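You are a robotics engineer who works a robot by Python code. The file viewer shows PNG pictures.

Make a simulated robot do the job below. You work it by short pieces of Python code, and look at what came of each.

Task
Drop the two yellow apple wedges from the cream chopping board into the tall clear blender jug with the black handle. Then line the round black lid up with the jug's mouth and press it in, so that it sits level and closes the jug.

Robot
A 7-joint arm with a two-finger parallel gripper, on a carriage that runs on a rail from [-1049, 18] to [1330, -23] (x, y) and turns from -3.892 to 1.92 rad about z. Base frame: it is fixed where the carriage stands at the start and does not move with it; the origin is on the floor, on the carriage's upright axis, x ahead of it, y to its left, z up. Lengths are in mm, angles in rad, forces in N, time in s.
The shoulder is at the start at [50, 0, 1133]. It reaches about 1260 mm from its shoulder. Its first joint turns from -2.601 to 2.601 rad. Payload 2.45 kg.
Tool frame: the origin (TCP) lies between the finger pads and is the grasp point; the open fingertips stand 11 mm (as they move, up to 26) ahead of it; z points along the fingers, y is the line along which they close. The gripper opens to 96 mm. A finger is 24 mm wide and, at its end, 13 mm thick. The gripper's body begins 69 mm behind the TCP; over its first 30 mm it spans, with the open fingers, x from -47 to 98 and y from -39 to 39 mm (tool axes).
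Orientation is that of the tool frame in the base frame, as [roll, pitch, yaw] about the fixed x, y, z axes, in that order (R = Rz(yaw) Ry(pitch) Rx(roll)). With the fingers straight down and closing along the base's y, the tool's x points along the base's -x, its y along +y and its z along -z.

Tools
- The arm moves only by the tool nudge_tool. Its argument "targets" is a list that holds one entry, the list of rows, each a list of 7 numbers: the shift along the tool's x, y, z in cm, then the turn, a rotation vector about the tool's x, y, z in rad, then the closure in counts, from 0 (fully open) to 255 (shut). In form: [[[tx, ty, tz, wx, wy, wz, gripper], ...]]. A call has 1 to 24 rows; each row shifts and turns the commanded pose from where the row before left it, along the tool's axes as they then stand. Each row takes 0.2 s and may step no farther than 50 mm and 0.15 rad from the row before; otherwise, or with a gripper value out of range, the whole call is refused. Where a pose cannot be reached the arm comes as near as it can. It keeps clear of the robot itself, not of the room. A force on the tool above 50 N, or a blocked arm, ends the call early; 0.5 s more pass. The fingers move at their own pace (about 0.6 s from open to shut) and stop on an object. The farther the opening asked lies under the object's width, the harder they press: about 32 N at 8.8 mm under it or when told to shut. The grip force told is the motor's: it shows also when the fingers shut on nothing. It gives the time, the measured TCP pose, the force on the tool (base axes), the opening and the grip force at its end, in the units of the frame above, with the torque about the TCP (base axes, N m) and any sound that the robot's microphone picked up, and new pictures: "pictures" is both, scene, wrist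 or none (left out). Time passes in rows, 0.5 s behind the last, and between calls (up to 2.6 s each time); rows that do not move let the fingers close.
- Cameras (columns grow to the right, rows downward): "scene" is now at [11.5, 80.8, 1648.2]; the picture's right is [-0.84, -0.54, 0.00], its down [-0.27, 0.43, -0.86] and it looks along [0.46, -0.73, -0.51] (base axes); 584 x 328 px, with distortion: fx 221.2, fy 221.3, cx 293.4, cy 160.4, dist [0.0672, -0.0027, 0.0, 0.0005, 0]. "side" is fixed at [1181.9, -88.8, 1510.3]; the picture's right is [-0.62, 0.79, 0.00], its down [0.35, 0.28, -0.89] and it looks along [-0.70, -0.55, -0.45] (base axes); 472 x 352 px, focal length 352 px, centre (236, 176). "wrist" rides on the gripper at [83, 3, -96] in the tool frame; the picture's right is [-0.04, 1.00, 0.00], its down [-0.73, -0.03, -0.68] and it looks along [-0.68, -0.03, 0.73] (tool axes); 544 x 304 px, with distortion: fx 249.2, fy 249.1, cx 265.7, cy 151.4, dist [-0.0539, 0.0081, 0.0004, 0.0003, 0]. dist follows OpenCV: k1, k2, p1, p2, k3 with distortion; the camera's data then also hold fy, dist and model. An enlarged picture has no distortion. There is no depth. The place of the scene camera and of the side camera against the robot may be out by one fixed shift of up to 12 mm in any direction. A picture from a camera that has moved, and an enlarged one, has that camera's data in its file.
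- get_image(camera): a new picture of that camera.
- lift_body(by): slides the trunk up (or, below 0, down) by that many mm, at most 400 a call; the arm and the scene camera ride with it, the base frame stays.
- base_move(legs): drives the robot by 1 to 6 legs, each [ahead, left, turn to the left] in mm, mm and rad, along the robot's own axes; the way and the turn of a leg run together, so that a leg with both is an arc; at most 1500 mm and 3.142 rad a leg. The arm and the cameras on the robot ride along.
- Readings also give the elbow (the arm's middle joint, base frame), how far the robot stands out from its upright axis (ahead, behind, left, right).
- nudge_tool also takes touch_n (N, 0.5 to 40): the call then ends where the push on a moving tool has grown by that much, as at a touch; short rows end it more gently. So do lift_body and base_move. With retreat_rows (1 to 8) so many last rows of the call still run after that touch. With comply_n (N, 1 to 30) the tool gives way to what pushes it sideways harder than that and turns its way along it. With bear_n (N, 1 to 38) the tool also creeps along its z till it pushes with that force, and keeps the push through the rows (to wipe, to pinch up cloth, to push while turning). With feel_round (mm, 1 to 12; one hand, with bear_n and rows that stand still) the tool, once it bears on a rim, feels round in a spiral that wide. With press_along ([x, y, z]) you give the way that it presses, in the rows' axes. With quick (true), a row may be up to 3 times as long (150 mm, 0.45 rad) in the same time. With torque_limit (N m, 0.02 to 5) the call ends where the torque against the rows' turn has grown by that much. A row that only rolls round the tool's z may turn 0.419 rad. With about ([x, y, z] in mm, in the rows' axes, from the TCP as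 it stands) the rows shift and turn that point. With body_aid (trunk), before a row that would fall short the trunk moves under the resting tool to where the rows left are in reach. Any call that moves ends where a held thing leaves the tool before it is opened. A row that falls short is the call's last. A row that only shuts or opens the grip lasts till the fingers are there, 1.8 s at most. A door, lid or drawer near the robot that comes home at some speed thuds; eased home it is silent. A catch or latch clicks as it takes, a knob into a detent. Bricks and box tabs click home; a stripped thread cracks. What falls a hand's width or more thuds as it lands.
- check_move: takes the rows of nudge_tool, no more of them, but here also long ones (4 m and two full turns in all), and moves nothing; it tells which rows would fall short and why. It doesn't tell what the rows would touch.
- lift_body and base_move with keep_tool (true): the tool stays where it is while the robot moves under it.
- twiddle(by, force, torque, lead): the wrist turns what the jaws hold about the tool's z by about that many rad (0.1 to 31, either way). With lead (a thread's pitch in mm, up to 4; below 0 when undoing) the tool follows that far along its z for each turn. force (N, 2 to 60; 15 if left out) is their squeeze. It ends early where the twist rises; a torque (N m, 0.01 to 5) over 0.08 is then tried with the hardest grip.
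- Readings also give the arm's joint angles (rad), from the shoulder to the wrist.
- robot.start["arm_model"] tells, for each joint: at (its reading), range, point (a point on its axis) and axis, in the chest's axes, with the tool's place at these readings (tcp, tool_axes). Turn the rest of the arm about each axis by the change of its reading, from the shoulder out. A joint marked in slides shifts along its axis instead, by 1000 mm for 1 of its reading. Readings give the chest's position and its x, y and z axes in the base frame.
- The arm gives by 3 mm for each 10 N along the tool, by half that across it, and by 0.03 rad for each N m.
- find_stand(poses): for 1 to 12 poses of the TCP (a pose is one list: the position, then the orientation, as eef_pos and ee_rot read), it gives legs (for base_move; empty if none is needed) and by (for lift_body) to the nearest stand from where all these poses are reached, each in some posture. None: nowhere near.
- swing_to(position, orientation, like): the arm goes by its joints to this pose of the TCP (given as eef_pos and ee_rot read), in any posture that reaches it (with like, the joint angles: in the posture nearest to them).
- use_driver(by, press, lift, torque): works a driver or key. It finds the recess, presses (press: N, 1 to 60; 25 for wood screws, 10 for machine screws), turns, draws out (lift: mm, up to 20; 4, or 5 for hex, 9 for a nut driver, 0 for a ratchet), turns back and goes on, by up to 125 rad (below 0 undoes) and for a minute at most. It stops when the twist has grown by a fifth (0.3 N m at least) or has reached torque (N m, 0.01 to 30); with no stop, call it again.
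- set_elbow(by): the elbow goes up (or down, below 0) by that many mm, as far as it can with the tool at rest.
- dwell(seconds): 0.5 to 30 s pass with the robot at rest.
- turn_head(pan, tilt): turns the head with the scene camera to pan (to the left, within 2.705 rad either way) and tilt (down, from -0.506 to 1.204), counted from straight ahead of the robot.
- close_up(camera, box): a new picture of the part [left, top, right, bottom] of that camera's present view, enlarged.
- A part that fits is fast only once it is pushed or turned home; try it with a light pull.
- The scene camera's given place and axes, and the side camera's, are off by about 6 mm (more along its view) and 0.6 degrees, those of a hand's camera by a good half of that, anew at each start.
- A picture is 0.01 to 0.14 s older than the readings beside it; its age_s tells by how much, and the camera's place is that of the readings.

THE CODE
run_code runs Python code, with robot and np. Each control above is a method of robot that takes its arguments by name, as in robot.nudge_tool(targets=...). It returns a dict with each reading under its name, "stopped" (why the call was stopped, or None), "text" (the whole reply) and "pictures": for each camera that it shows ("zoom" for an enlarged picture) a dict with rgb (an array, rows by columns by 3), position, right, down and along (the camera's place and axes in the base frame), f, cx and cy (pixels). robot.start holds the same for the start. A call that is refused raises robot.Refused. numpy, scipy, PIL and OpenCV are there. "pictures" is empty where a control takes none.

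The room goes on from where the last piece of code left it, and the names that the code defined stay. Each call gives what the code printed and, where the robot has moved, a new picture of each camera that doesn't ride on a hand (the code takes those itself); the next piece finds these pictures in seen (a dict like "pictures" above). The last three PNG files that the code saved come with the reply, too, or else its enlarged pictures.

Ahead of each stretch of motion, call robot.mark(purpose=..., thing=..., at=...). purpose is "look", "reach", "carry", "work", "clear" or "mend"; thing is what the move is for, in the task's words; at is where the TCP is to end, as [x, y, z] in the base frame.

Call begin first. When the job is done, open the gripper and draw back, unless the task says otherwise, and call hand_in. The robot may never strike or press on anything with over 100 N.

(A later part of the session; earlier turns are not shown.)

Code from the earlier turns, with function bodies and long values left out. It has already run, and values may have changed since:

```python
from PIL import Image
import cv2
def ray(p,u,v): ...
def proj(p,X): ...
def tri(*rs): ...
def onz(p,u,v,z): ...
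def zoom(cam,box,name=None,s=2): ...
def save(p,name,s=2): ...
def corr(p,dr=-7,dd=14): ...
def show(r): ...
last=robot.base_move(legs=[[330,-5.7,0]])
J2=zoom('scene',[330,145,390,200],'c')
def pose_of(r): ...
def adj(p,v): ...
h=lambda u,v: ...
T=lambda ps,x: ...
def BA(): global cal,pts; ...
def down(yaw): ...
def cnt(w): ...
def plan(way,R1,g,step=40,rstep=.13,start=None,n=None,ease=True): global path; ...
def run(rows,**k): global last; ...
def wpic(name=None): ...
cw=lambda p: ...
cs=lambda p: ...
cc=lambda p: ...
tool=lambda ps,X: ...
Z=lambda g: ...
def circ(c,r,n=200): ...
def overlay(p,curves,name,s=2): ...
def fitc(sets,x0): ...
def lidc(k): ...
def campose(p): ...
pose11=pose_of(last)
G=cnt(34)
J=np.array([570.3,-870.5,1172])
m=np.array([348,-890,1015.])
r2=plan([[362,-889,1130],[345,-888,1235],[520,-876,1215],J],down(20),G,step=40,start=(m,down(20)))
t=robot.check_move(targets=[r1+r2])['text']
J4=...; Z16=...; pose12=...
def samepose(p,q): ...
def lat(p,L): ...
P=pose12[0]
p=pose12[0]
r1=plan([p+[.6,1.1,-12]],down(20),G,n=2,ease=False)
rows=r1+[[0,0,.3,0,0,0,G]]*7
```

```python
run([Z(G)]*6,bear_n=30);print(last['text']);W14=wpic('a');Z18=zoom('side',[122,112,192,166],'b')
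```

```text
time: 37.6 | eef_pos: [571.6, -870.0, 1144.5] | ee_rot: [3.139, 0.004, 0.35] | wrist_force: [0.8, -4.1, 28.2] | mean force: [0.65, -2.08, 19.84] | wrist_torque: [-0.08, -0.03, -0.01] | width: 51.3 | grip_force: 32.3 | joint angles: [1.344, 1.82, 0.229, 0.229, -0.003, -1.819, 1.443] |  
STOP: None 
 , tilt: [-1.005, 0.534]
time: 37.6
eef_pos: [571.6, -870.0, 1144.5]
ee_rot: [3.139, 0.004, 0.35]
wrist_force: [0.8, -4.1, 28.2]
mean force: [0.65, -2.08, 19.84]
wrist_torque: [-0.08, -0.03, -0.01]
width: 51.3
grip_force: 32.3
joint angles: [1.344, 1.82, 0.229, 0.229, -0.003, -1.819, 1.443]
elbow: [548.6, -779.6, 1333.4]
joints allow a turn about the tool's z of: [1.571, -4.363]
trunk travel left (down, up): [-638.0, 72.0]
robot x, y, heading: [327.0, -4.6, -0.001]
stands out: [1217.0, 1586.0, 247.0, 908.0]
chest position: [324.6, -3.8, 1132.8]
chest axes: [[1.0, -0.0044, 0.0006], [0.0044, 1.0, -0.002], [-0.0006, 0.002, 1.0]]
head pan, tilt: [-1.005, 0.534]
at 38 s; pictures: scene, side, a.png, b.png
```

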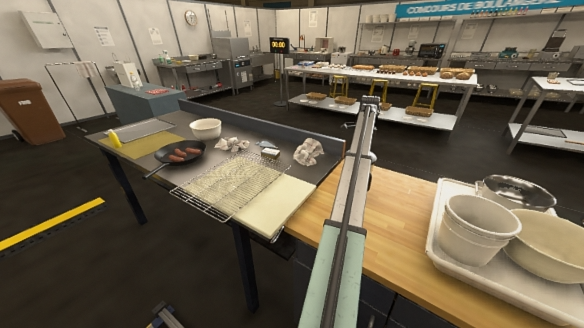

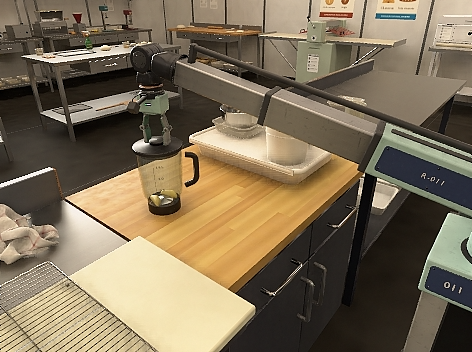

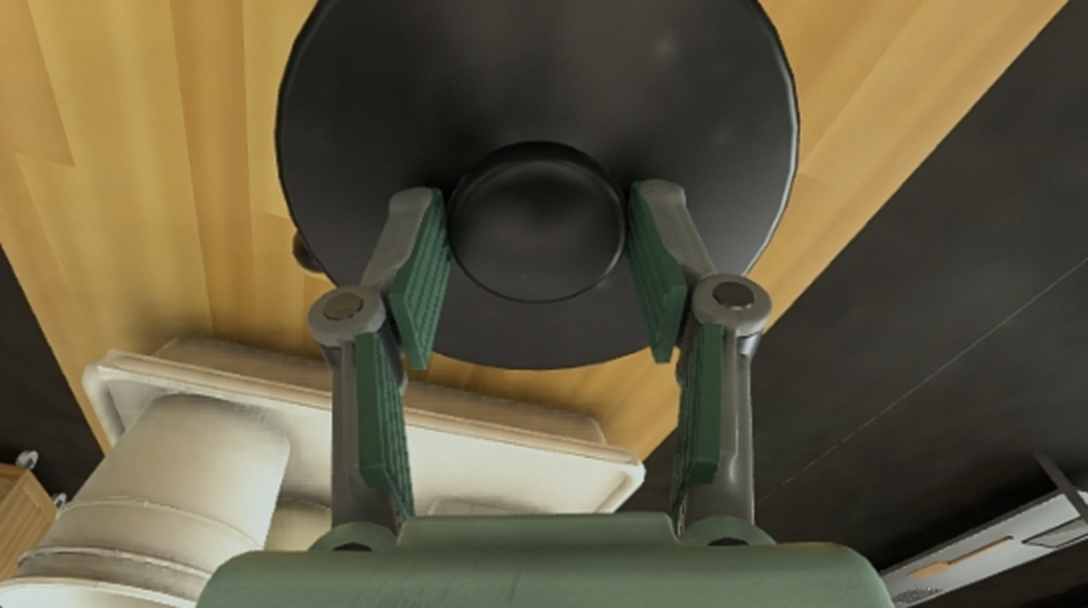

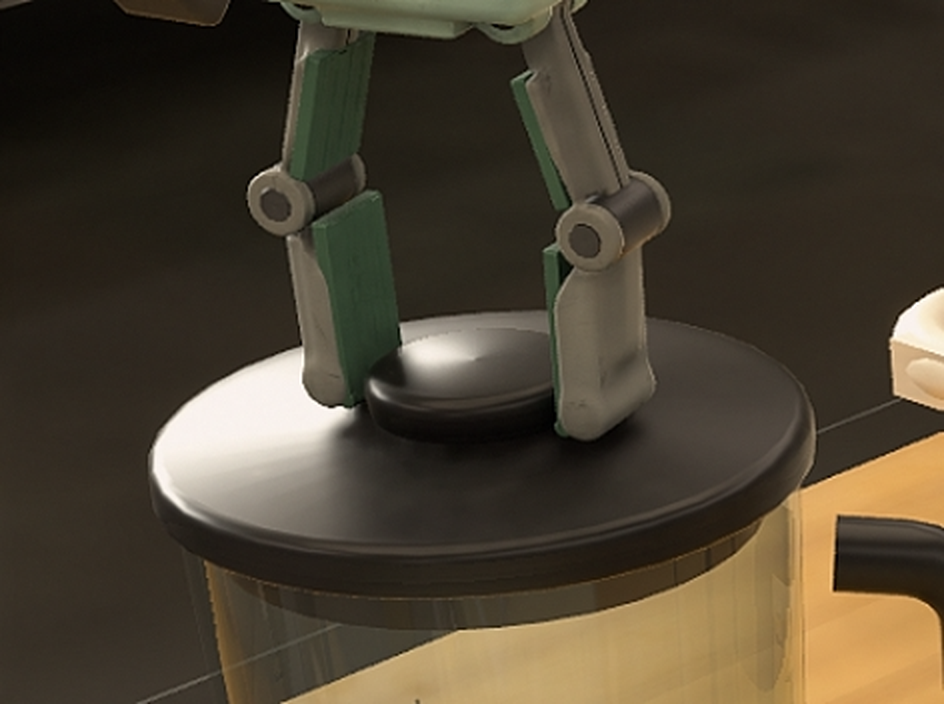

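```python
Z19=zoom('side',[125,130,215,220])
run([[0,0,-.4,0,0,0,G],[0,0,-.35,0,0,0,G],[0,0,-.25,0,0,0,G],Z(G),Z(G),Z(G)]);Z20=zoom('side',[122,112,192,166],'b');Z21=zoom('side',[125,130,215,220],'a')
```

```text
time: 39.0 | eef_pos: [571.6, -870.1, 1144.5] | ee_rot: [3.139, 0.004, 0.35] | wrist_force: [0.2, 0.1, 7.4] | mean force: [0.2, -0.73, 9.75] | wrist_torque: [-0.22, -0.1, 0.02] | width: 51.3 | grip_force: 32.4 | joint angles: [1.344, 1.822, 0.227, 0.227, -0.003, -1.819, 1.443] |  
STOP: None 
 , tilt: [-1.005, 0.534]
at 39 s; pictures: scene, side, b.png, a.png
```

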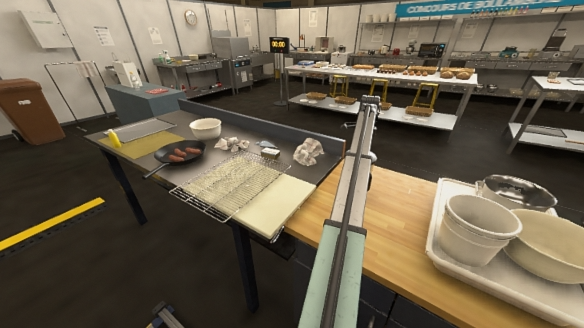

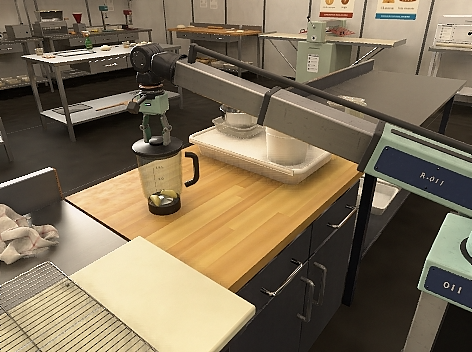

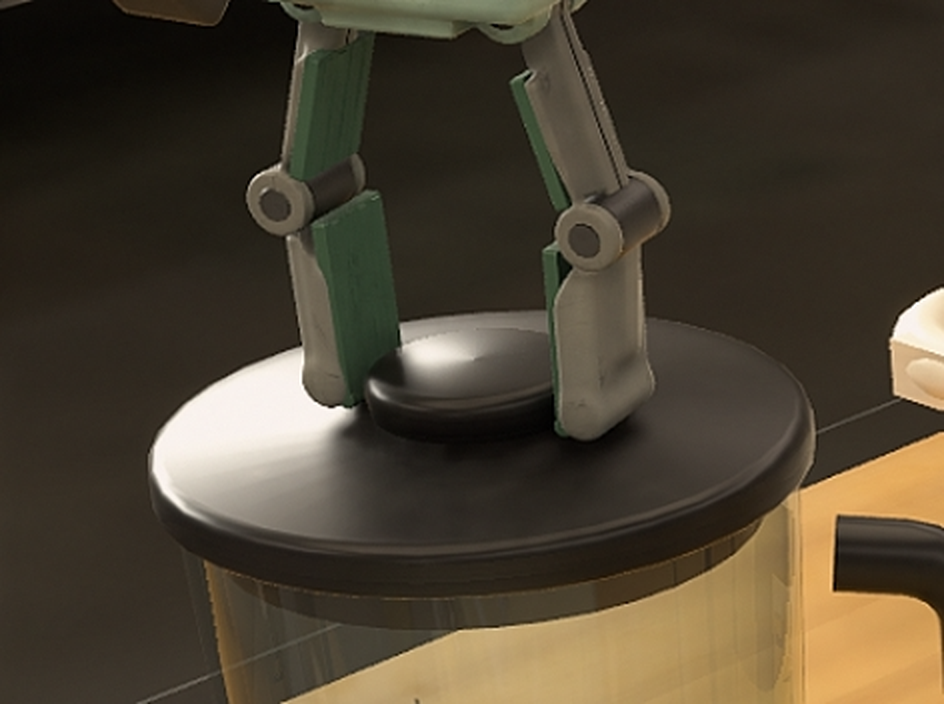

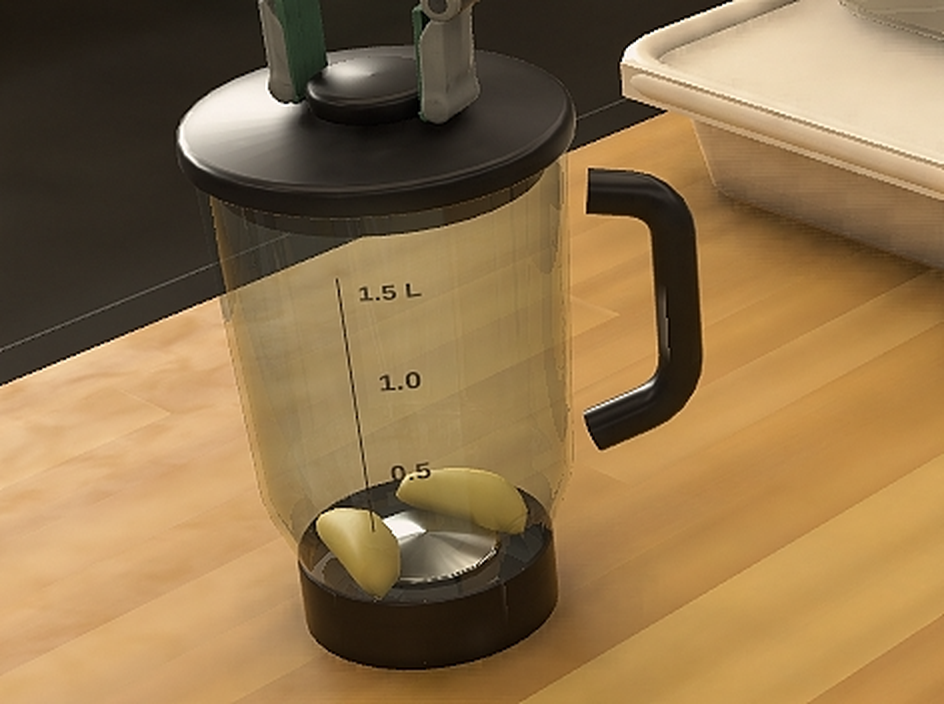

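```python
run([[0,0,-.3,0,0,0,G],[0,0,-.25,0,0,0,G],Z(G),Z(G),Z(G),Z(G)]);Z22=zoom('side',[122,112,192,166],'b');Z23=zoom('side',[125,130,215,220],'a')
def shift(p,q,box):
    x0,y0,x1,y1=[v//2 for v in box]
    a=cv2.cvtColor(p['rgb'][y0:y1,x0:x1],cv2.COLOR_RGB2GRAY).astype('float32');b=cv2.cvtColor(q['rgb'][y0:y1,x0:x1],cv2.COLOR_RGB2GRAY).astype('float32')
    M=np.eye(2,3,dtype='float32');_,M=cv2.findTransformECC(a,b,M,cv2.MOTION_TRANSLATION)
    return (M[:,2]*1080/p['f']).round(2).tolist()
print('lid',shift(Z20,Z22,(130,400,350,580)),'handle',shift(Z21,Z23,(580,150,720,460)),'base',shift(Z21,Z23,(280,590,580,690)))
```

```text
time: 40.3 | eef_pos: [569.8, -871.7, 1146.7] | ee_rot: [-3.134, 0.002, 0.35] | wrist_force: [-0.3, -0.5, -0.4] | mean force: [0.06, 0.18, -0.86] | wrist_torque: [0.02, 0.02, 0.01] | width: 51.3 | grip_force: 32.0 | joint angles: [1.344, 1.824, 0.229, 0.229, -0.003, -1.829, 1.443] |  
STOP: None 
 , tilt: [-1.005, 0.534]
lid [0.12999999523162842, -0.44999998807907104] handle [0.009999999776482582, -0.009999999776482582] base [0.0, -0.009999999776482582]
at 40 s; pictures: scene, side, b.png, a.png
```

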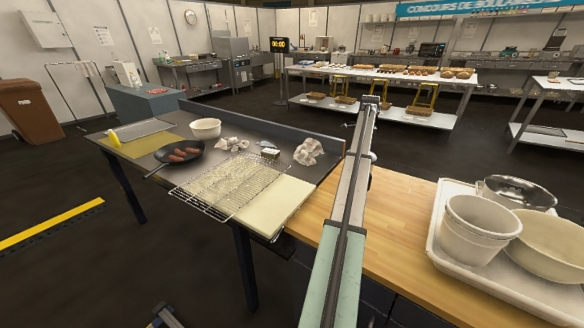

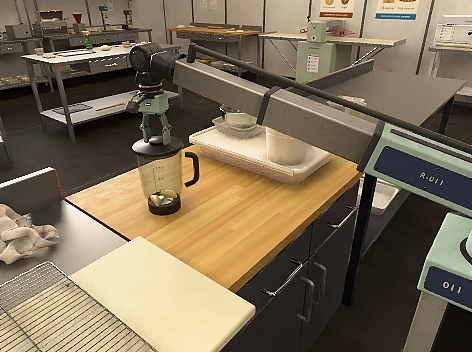

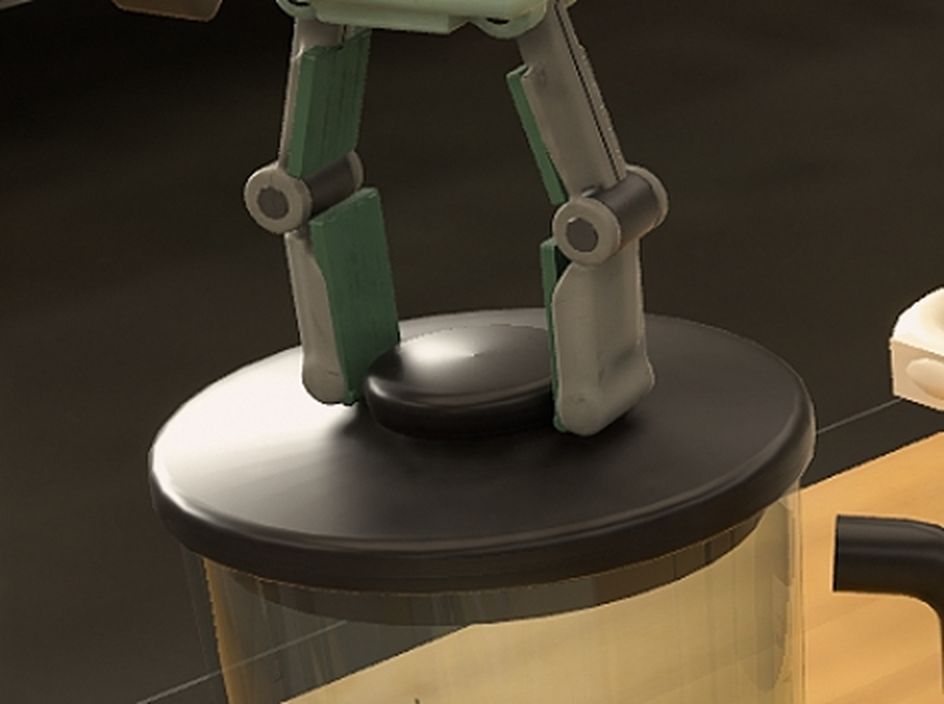

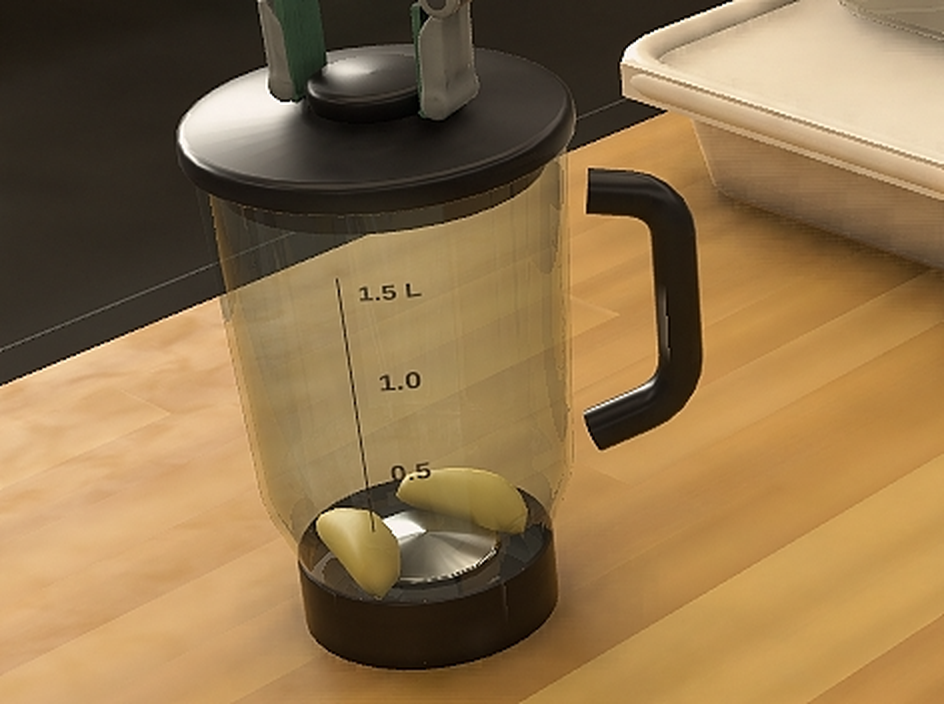

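```python
J5=zoom('scene',[330,135,390,190],'c')
print('side lid pressed',lat(cs(Z18),[(148,474),(816,440)]),'rim',lat(cs(Z16),[(172,508),(801,455)]))
def crop(p,box,s,gam=.6):
    x0,y0,x1,y1=[v//2 for v in box];a=(255*(p['rgb'][y0:y1,x0:x1]/255.)**gam).astype('uint8')
    return cv2.resize(a,None,fx=s,fy=s,interpolation=cv2.INTER_CUBIC)
Image.fromarray(np.concatenate([crop(p,(130,380,850,680),3.4) for p in (Z16,Z18)],0)).save('a.png')
```

```text
side lid pressed (array([ 73.5, -74.5]), -0.5, [0.78, -0.62]) rim (array([ 69.4, -70.9]), -0.7, [0.78, -0.62])
at 40 s; pictures: c.png, a.png
```

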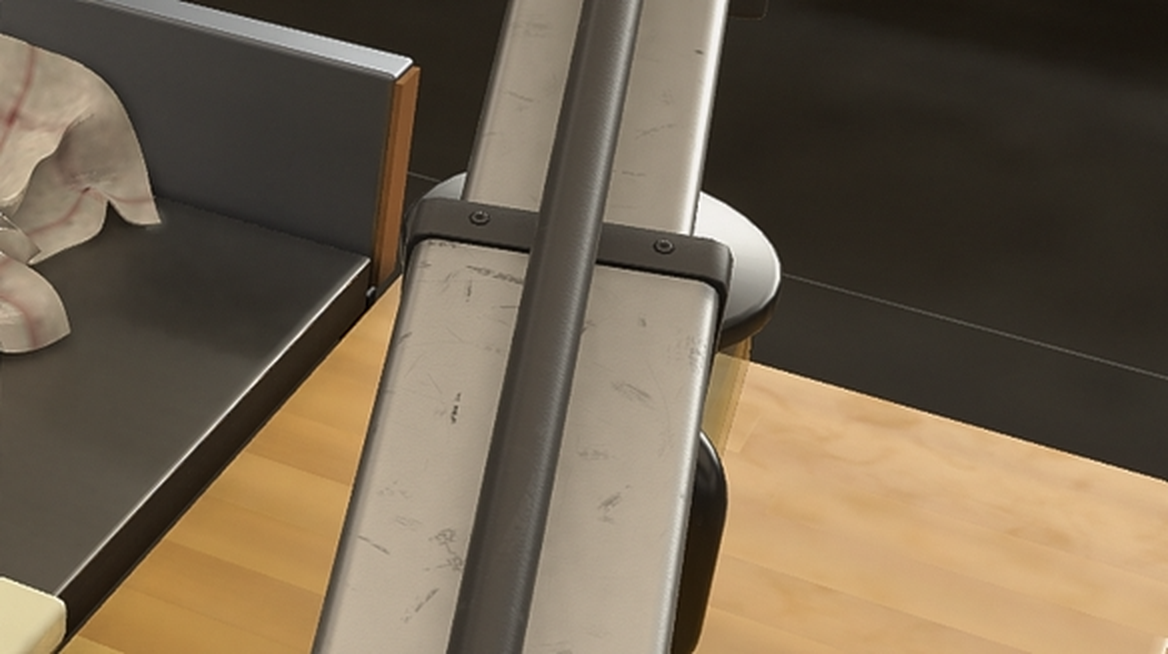

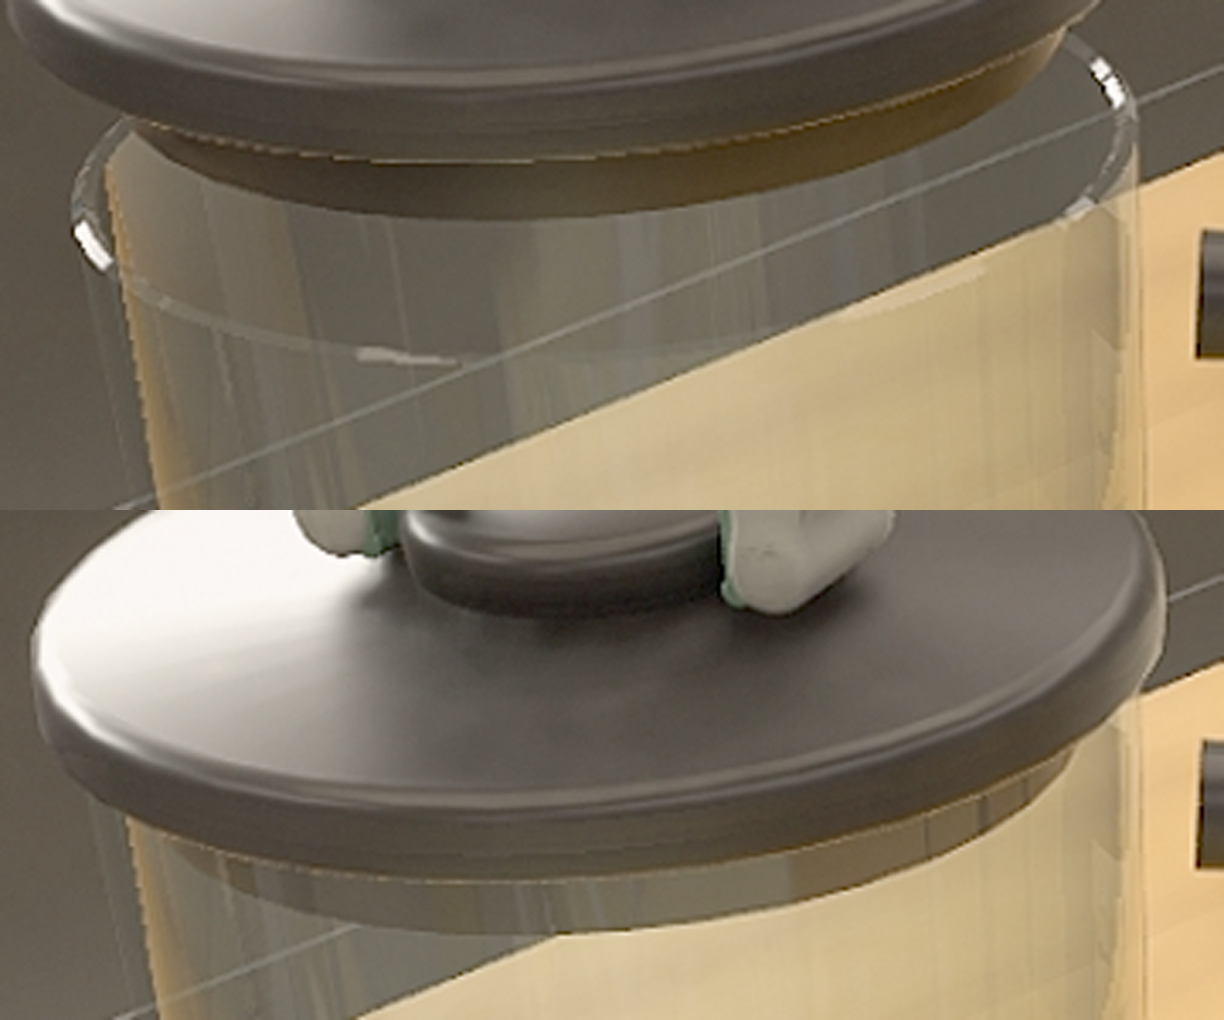

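```python
print('scene lid',lat(cc(samepose(J5,J4)),[(399,252),(781,280)]))
robot.mark(purpose='work',thing='round black lid pressed home again',at=[570.5,-870.3,1144])
run([[0,0,-.5,-.002,0,0,G]]*3,touch_n=4);Z24=zoom('side',[122,112,192,166],'b');J6=zoom('scene',[330,135,390,190],'c')
```

```text
scene lid (array([ 72.4, -74.1]), -0.8, [0.97, 0.24])
time: 42.3 | eef_pos: [569.5, -870.6, 1161.4] | ee_rot: [3.14, 0.002, 0.347] | wrist_force: [-1.3, -0.1, -0.6] | wrist_torque: [0.01, 0.01, -0.01] | width: 51.3 | grip_force: 32.4 | joint angles: [1.344, 1.84, 0.229, 0.229, -0.002, -1.838, 1.443] |  
STOP: None 
 , tilt: [-1.005, 0.534]
at 42 s; pictures: scene, side, b.png, c.png
```

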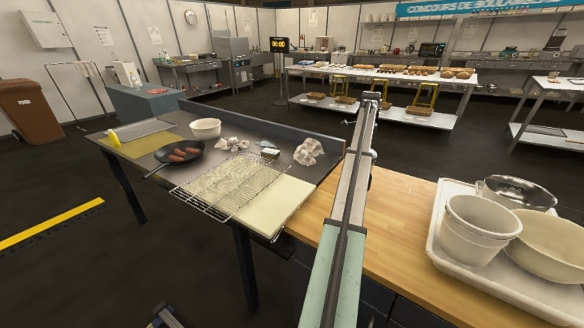

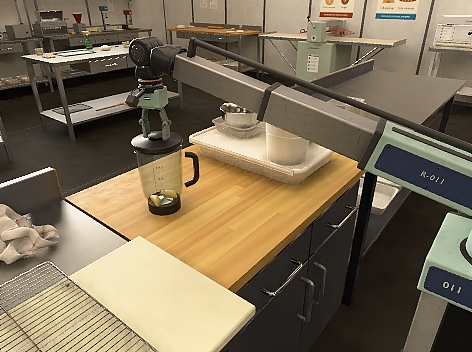

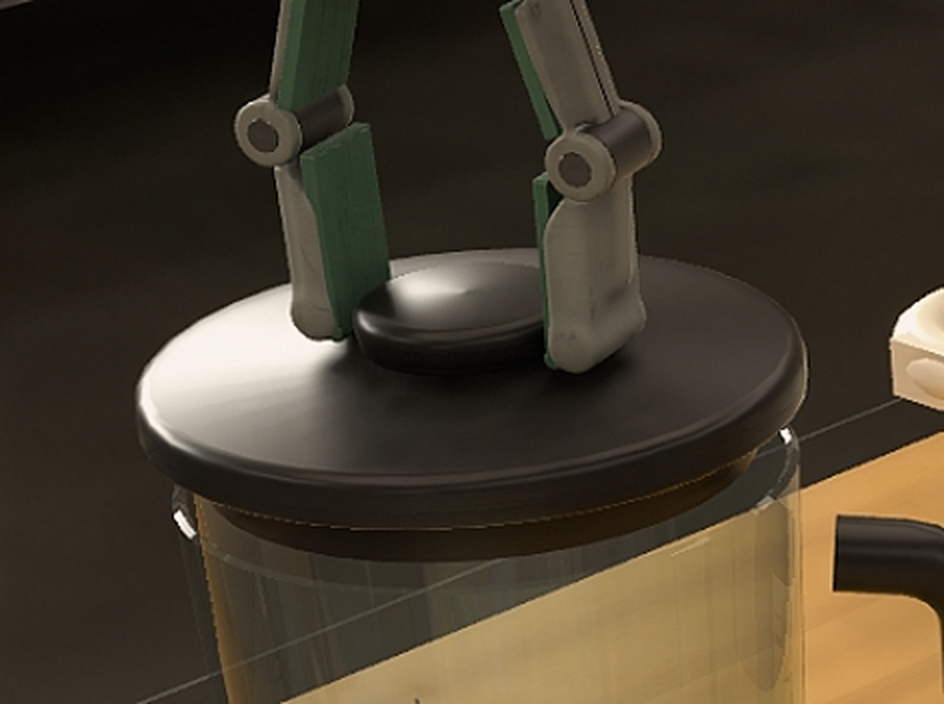

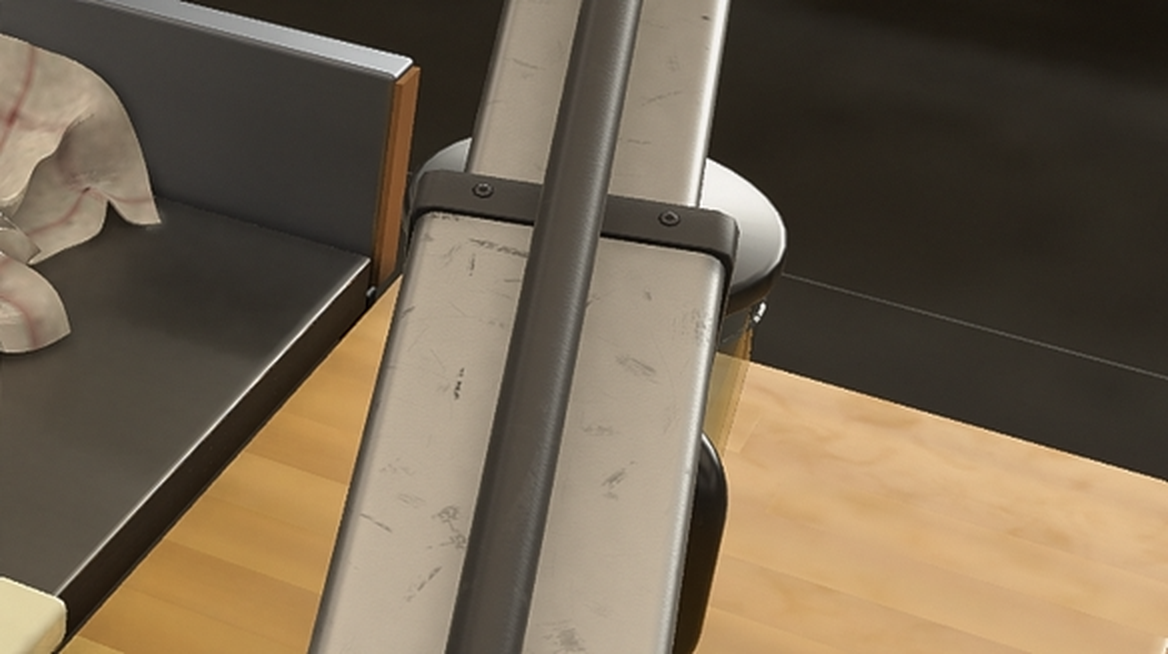

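```python
run([[0.02,0,.6,0,0,0,G],[0.02,0,.5,0,0,0,G],[0,0,.4,0,0,0,G],[0,0,.3,0,0,0,G]])
if last['stopped'] is None and last['eef_pos'][2]<1149:
    run([Z(G)]*11,bear_n=38)
Z25=zoom('side',[122,112,192,166],'b');W15=wpic('a')
print('lid vs first press',shift(Z18,Z25,(130,400,350,580)),shift(Z18,Z25,(660,310,830,540)))
```

```text
time: 43.6 | eef_pos: [571.3, -870.8, 1144.8] | ee_rot: [3.139, 0.002, 0.347] | wrist_force: [0.3, -0.2, 0.8] | wrist_torque: [-0.05, -0.03, -0.05] | width: 51.3 | grip_force: 31.8 | joint angles: [1.344, 1.822, 0.227, 0.227, -0.002, -1.819, 1.443] |  
STOP: None 
 , tilt: [-1.005, 0.534]
time: 46.0 | eef_pos: [570.0, -869.9, 1141.2] | ee_rot: [3.134, 0.002, 0.344] | wrist_force: [1.7, -3.7, 36.7] | mean force: [1.47, -3.11, 28.09] | wrist_torque: [0.16, 0.01, -0.17] | width: 51.3 | grip_force: 31.7 | joint angles: [1.344, 1.817, 0.227, 0.227, 0.0, -1.81, 1.45] |  
STOP: None 
 , tilt: [-1.005, 0.534]
lid vs first press [-0.3799999952316284, 0.6299999952316284] [0.1899999976158142, 0.1599999964237213]
at 46 s; pictures: scene, side, b.png, a.png
```

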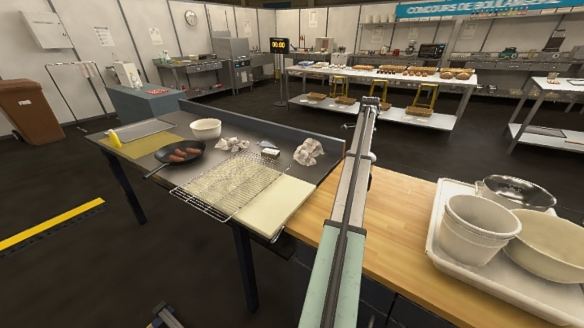

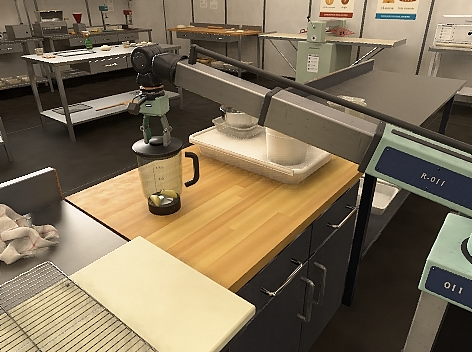

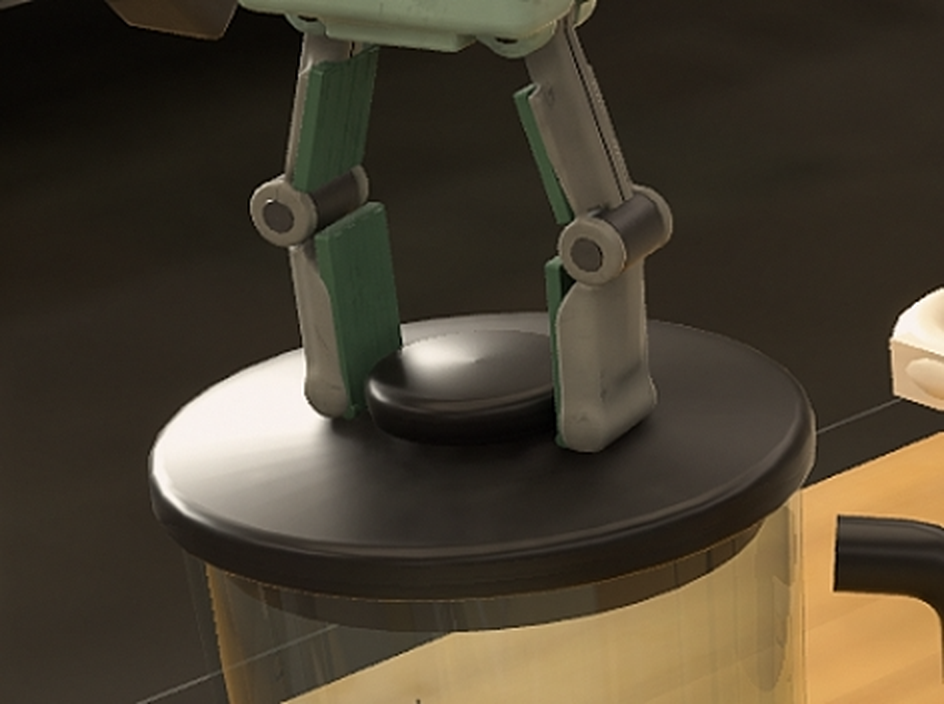

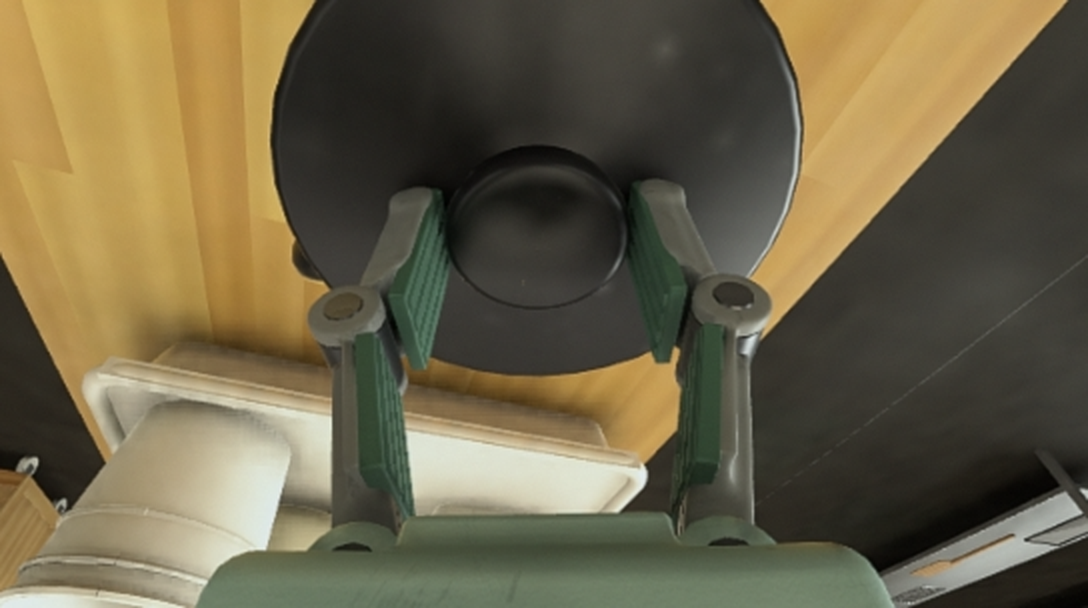

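```python
Z26=zoom('side',[125,130,215,220])
run([[0,0,-.7,0,0,0,G],[0,0,-.6,0,0,0,G],[0,0,-.4,0,0,0,G],[0,0,-.27,0,0,0,G]]+[Z(G)]*4)
Z27=zoom('side',[122,112,192,166],'b');Z28=zoom('side',[125,130,215,220],'a')
print('lid',shift(Z25,Z27,(250,560,700,660)),shift(Z25,Z27,(660,310,830,540)),'handle',shift(Z26,Z28,(580,150,720,460)),'base',shift(Z26,Z28,(280,590,580,690)))
```

```text
time: 47.7 | eef_pos: [570.4, -870.9, 1143.8] | ee_rot: [3.137, 0.003, 0.349] | wrist_force: [-0.6, 0.2, -0.9] | mean force: [-0.12, -0.29, -0.94] | wrist_torque: [0.03, 0.0, 0.01] | width: 51.3 | grip_force: 31.4 | joint angles: [1.344, 1.822, 0.227, 0.227, -0.002, -1.819, 1.443] |  
STOP: None 
 , tilt: [-1.005, 0.534]
lid [1.899999976158142, -1.8799999952316284] [-0.47999998927116394, -0.6800000071525574] handle [-0.07999999821186066, -0.10000000149011612] base [0.0, -0.019999999552965164]
at 48 s; pictures: scene, side, b.png, a.png
```

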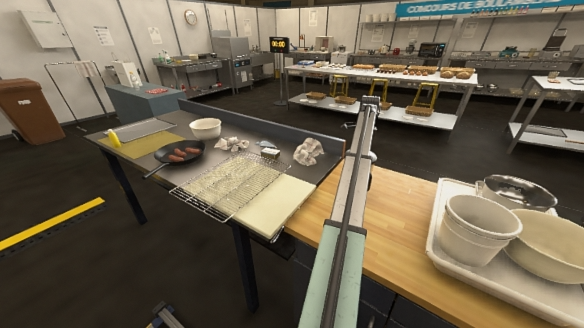

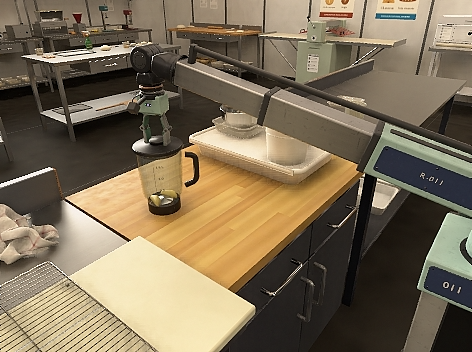

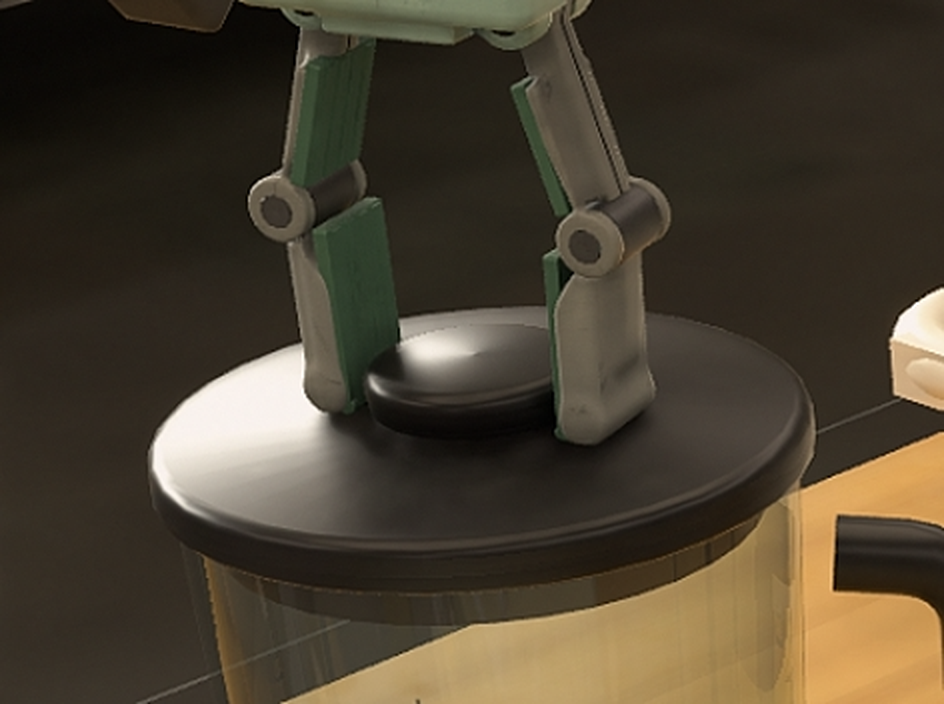

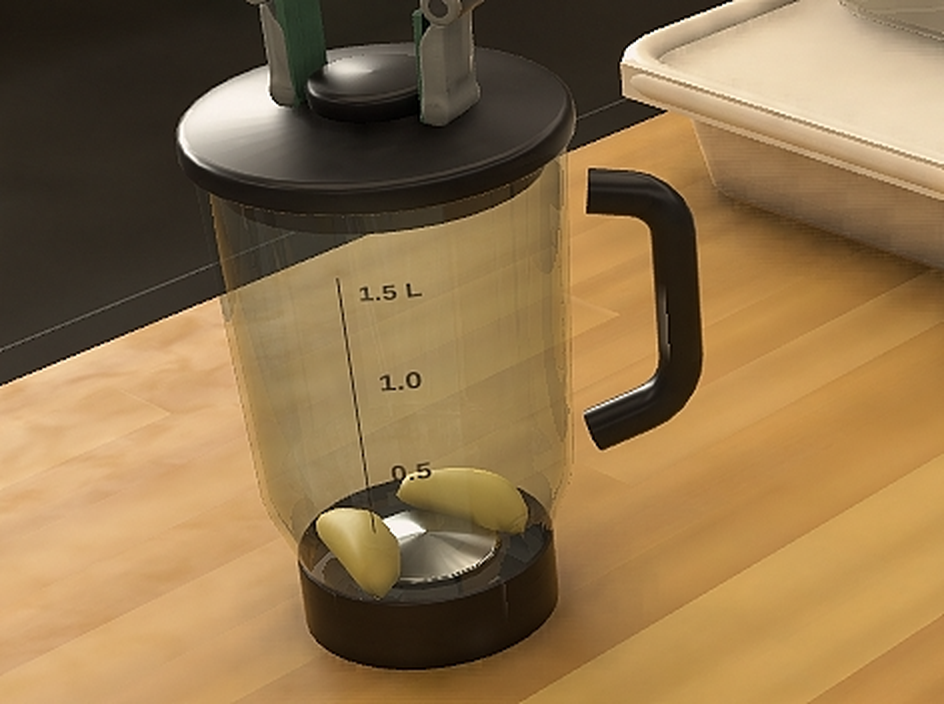

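```python
robot.mark(purpose='work',thing='round black lid pressed home',at=[570.5,-870.3,1141.5])
dz=[-.5,-.5,-.45,.45,.5,.4,.3,.4,.4,.4,.3,.2,.15,.12,.1,.1]
run([[0,0,d,0,0,0,G] for d in dz]+[Z(G)]*3,touch_n=40)
Z29=zoom('side',[122,112,192,166],'b')
print('lid vs 2nd press',shift(Z25,Z29,(130,400,350,580)),shift(Z25,Z29,(660,310,830,540)))
```

```text
time: 51.2 | eef_pos: [570.4, -871.2, 1142.6] | ee_rot: [3.135, 0.001, 0.349] | wrist_force: [0.3, 0.7, 3.3] | wrist_torque: [-0.03, -0.05, 0.02] | width: 51.3 | grip_force: 31.9 | joint angles: [1.344, 1.82, 0.227, 0.227, 0.0, -1.815, 1.443] |  
STOP: stopped in row 15: the force on the tool changed by as much as was asked; the commanded pose now lies on the row's line, as far along as the tool got 
 , tilt: [-1.005, 0.534]
stopped in row 15: the force on the tool changed by as much as was asked; the commanded pose now lies on the row's line, as far along as the tool got
lid vs 2nd press [-0.8700000047683716, -0.41999998688697815] [-0.9599999785423279, -0.14000000059604645]
at 51 s; pictures: scene, side, b.png
```

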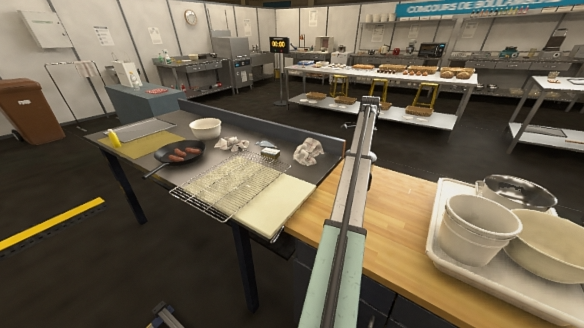

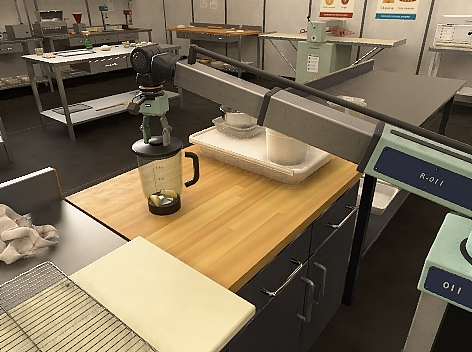

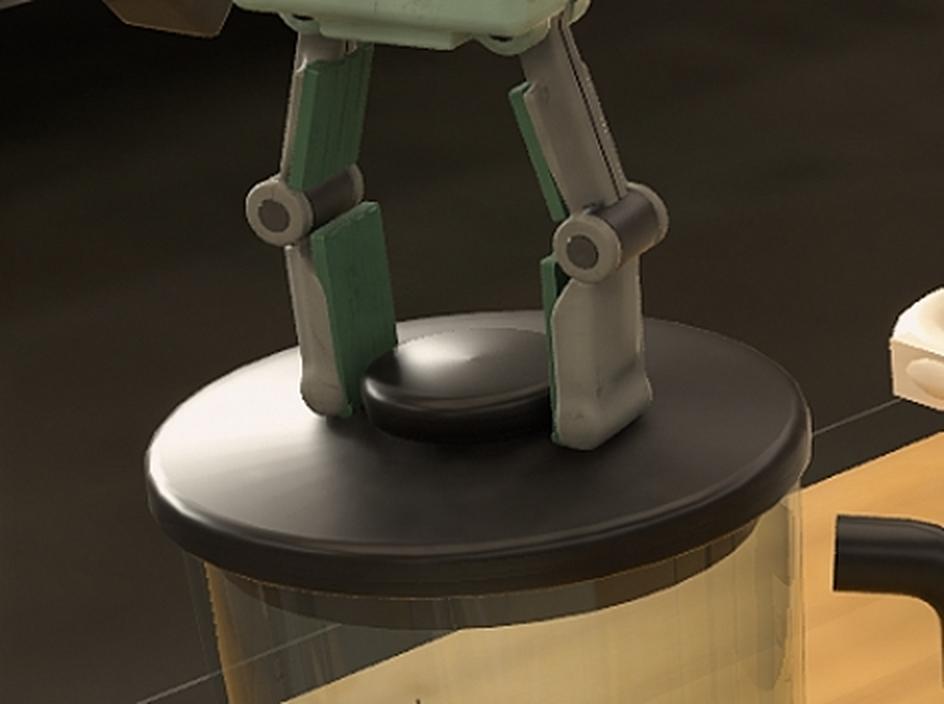

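```python
robot.mark(purpose='clear',thing='round black lid',at=[670,-730,1225])
p,R=pose_of(last)
rows=[Z(cnt(75))]+plan([p+[0,0,80],[670,-730,1225]],R,0,step=38)
t=robot.check_move(targets=[rows])['text'];print(t)
run(rows)
F1=zoom('side',[115,115,235,220],'a');F2=zoom('scene',[330,145,390,200],'b');F3=zoom('side',[122,112,192,166],'c')
print('lid',shift(Z29,F3,(130,440,290,580)),shift(Z29,F3,(680,330,830,540)))
```

```text
every row is in reach
time: 53.5 | eef_pos: [669.8, -730.0, 1223.6] | ee_rot: [-3.139, 0.004, 0.35] | wrist_force: [0.2, 0.2, 1.1] | wrist_torque: [0.01, 0.02, -0.04] | width: 95.5 | grip_force: 0.0 | joint angles: [1.178, 1.944, 0.19, 0.19, -0.003, -1.946, 1.609] |  
STOP: None 
 , tilt: [-1.005, 0.534]
lid [0.05999999865889549, -0.07999999821186066] [0.019999999552965164, -0.019999999552965164]
at 54 s; pictures: scene, side, a.png, b.png, c.png
```

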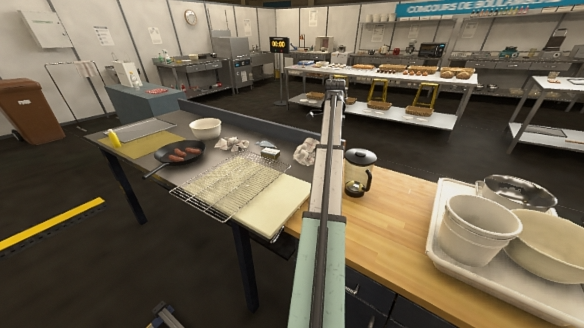

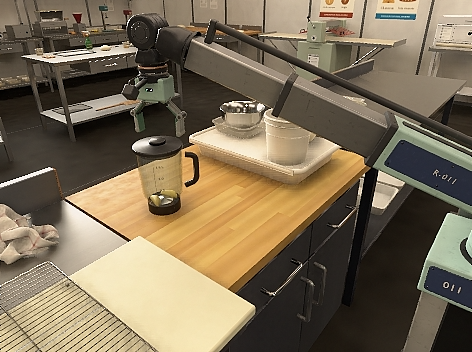

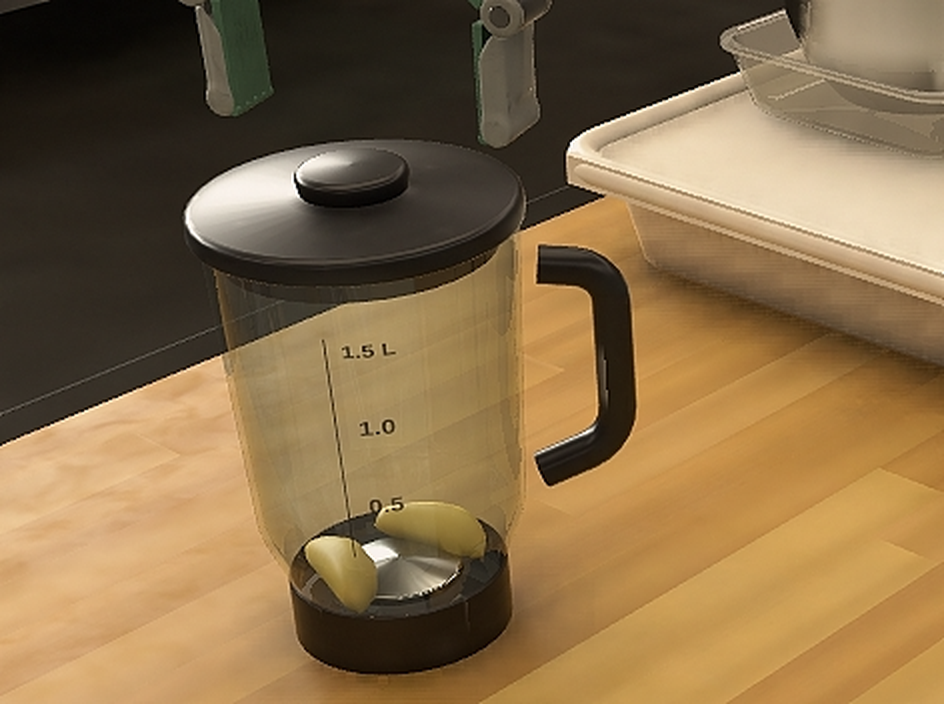

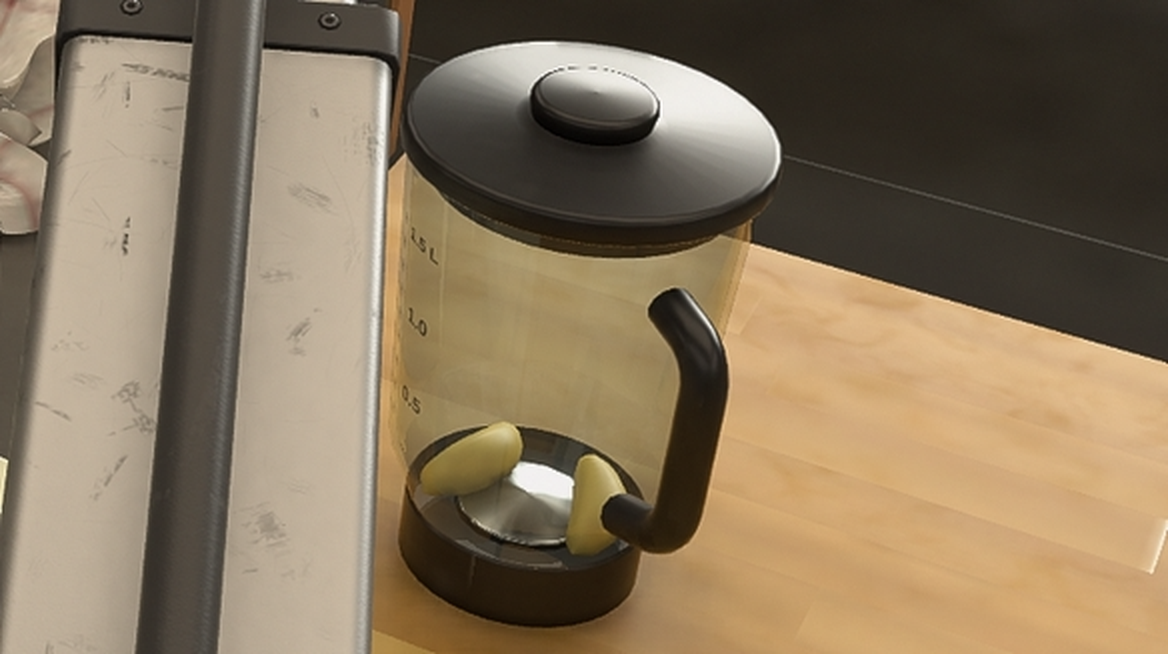

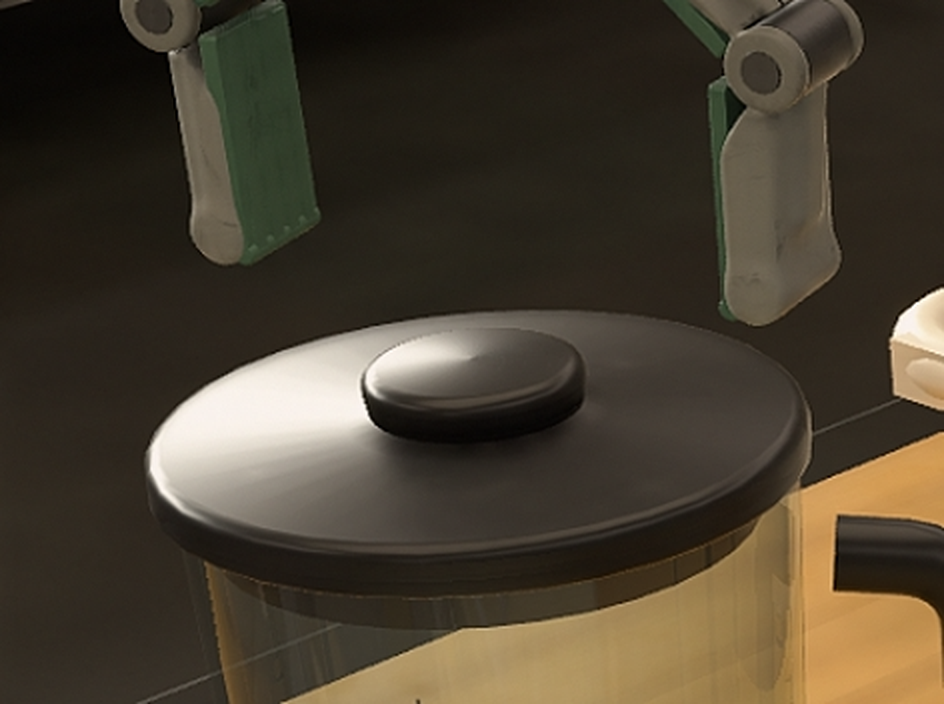

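Request:
hand_in()

```text
Handed in.
```

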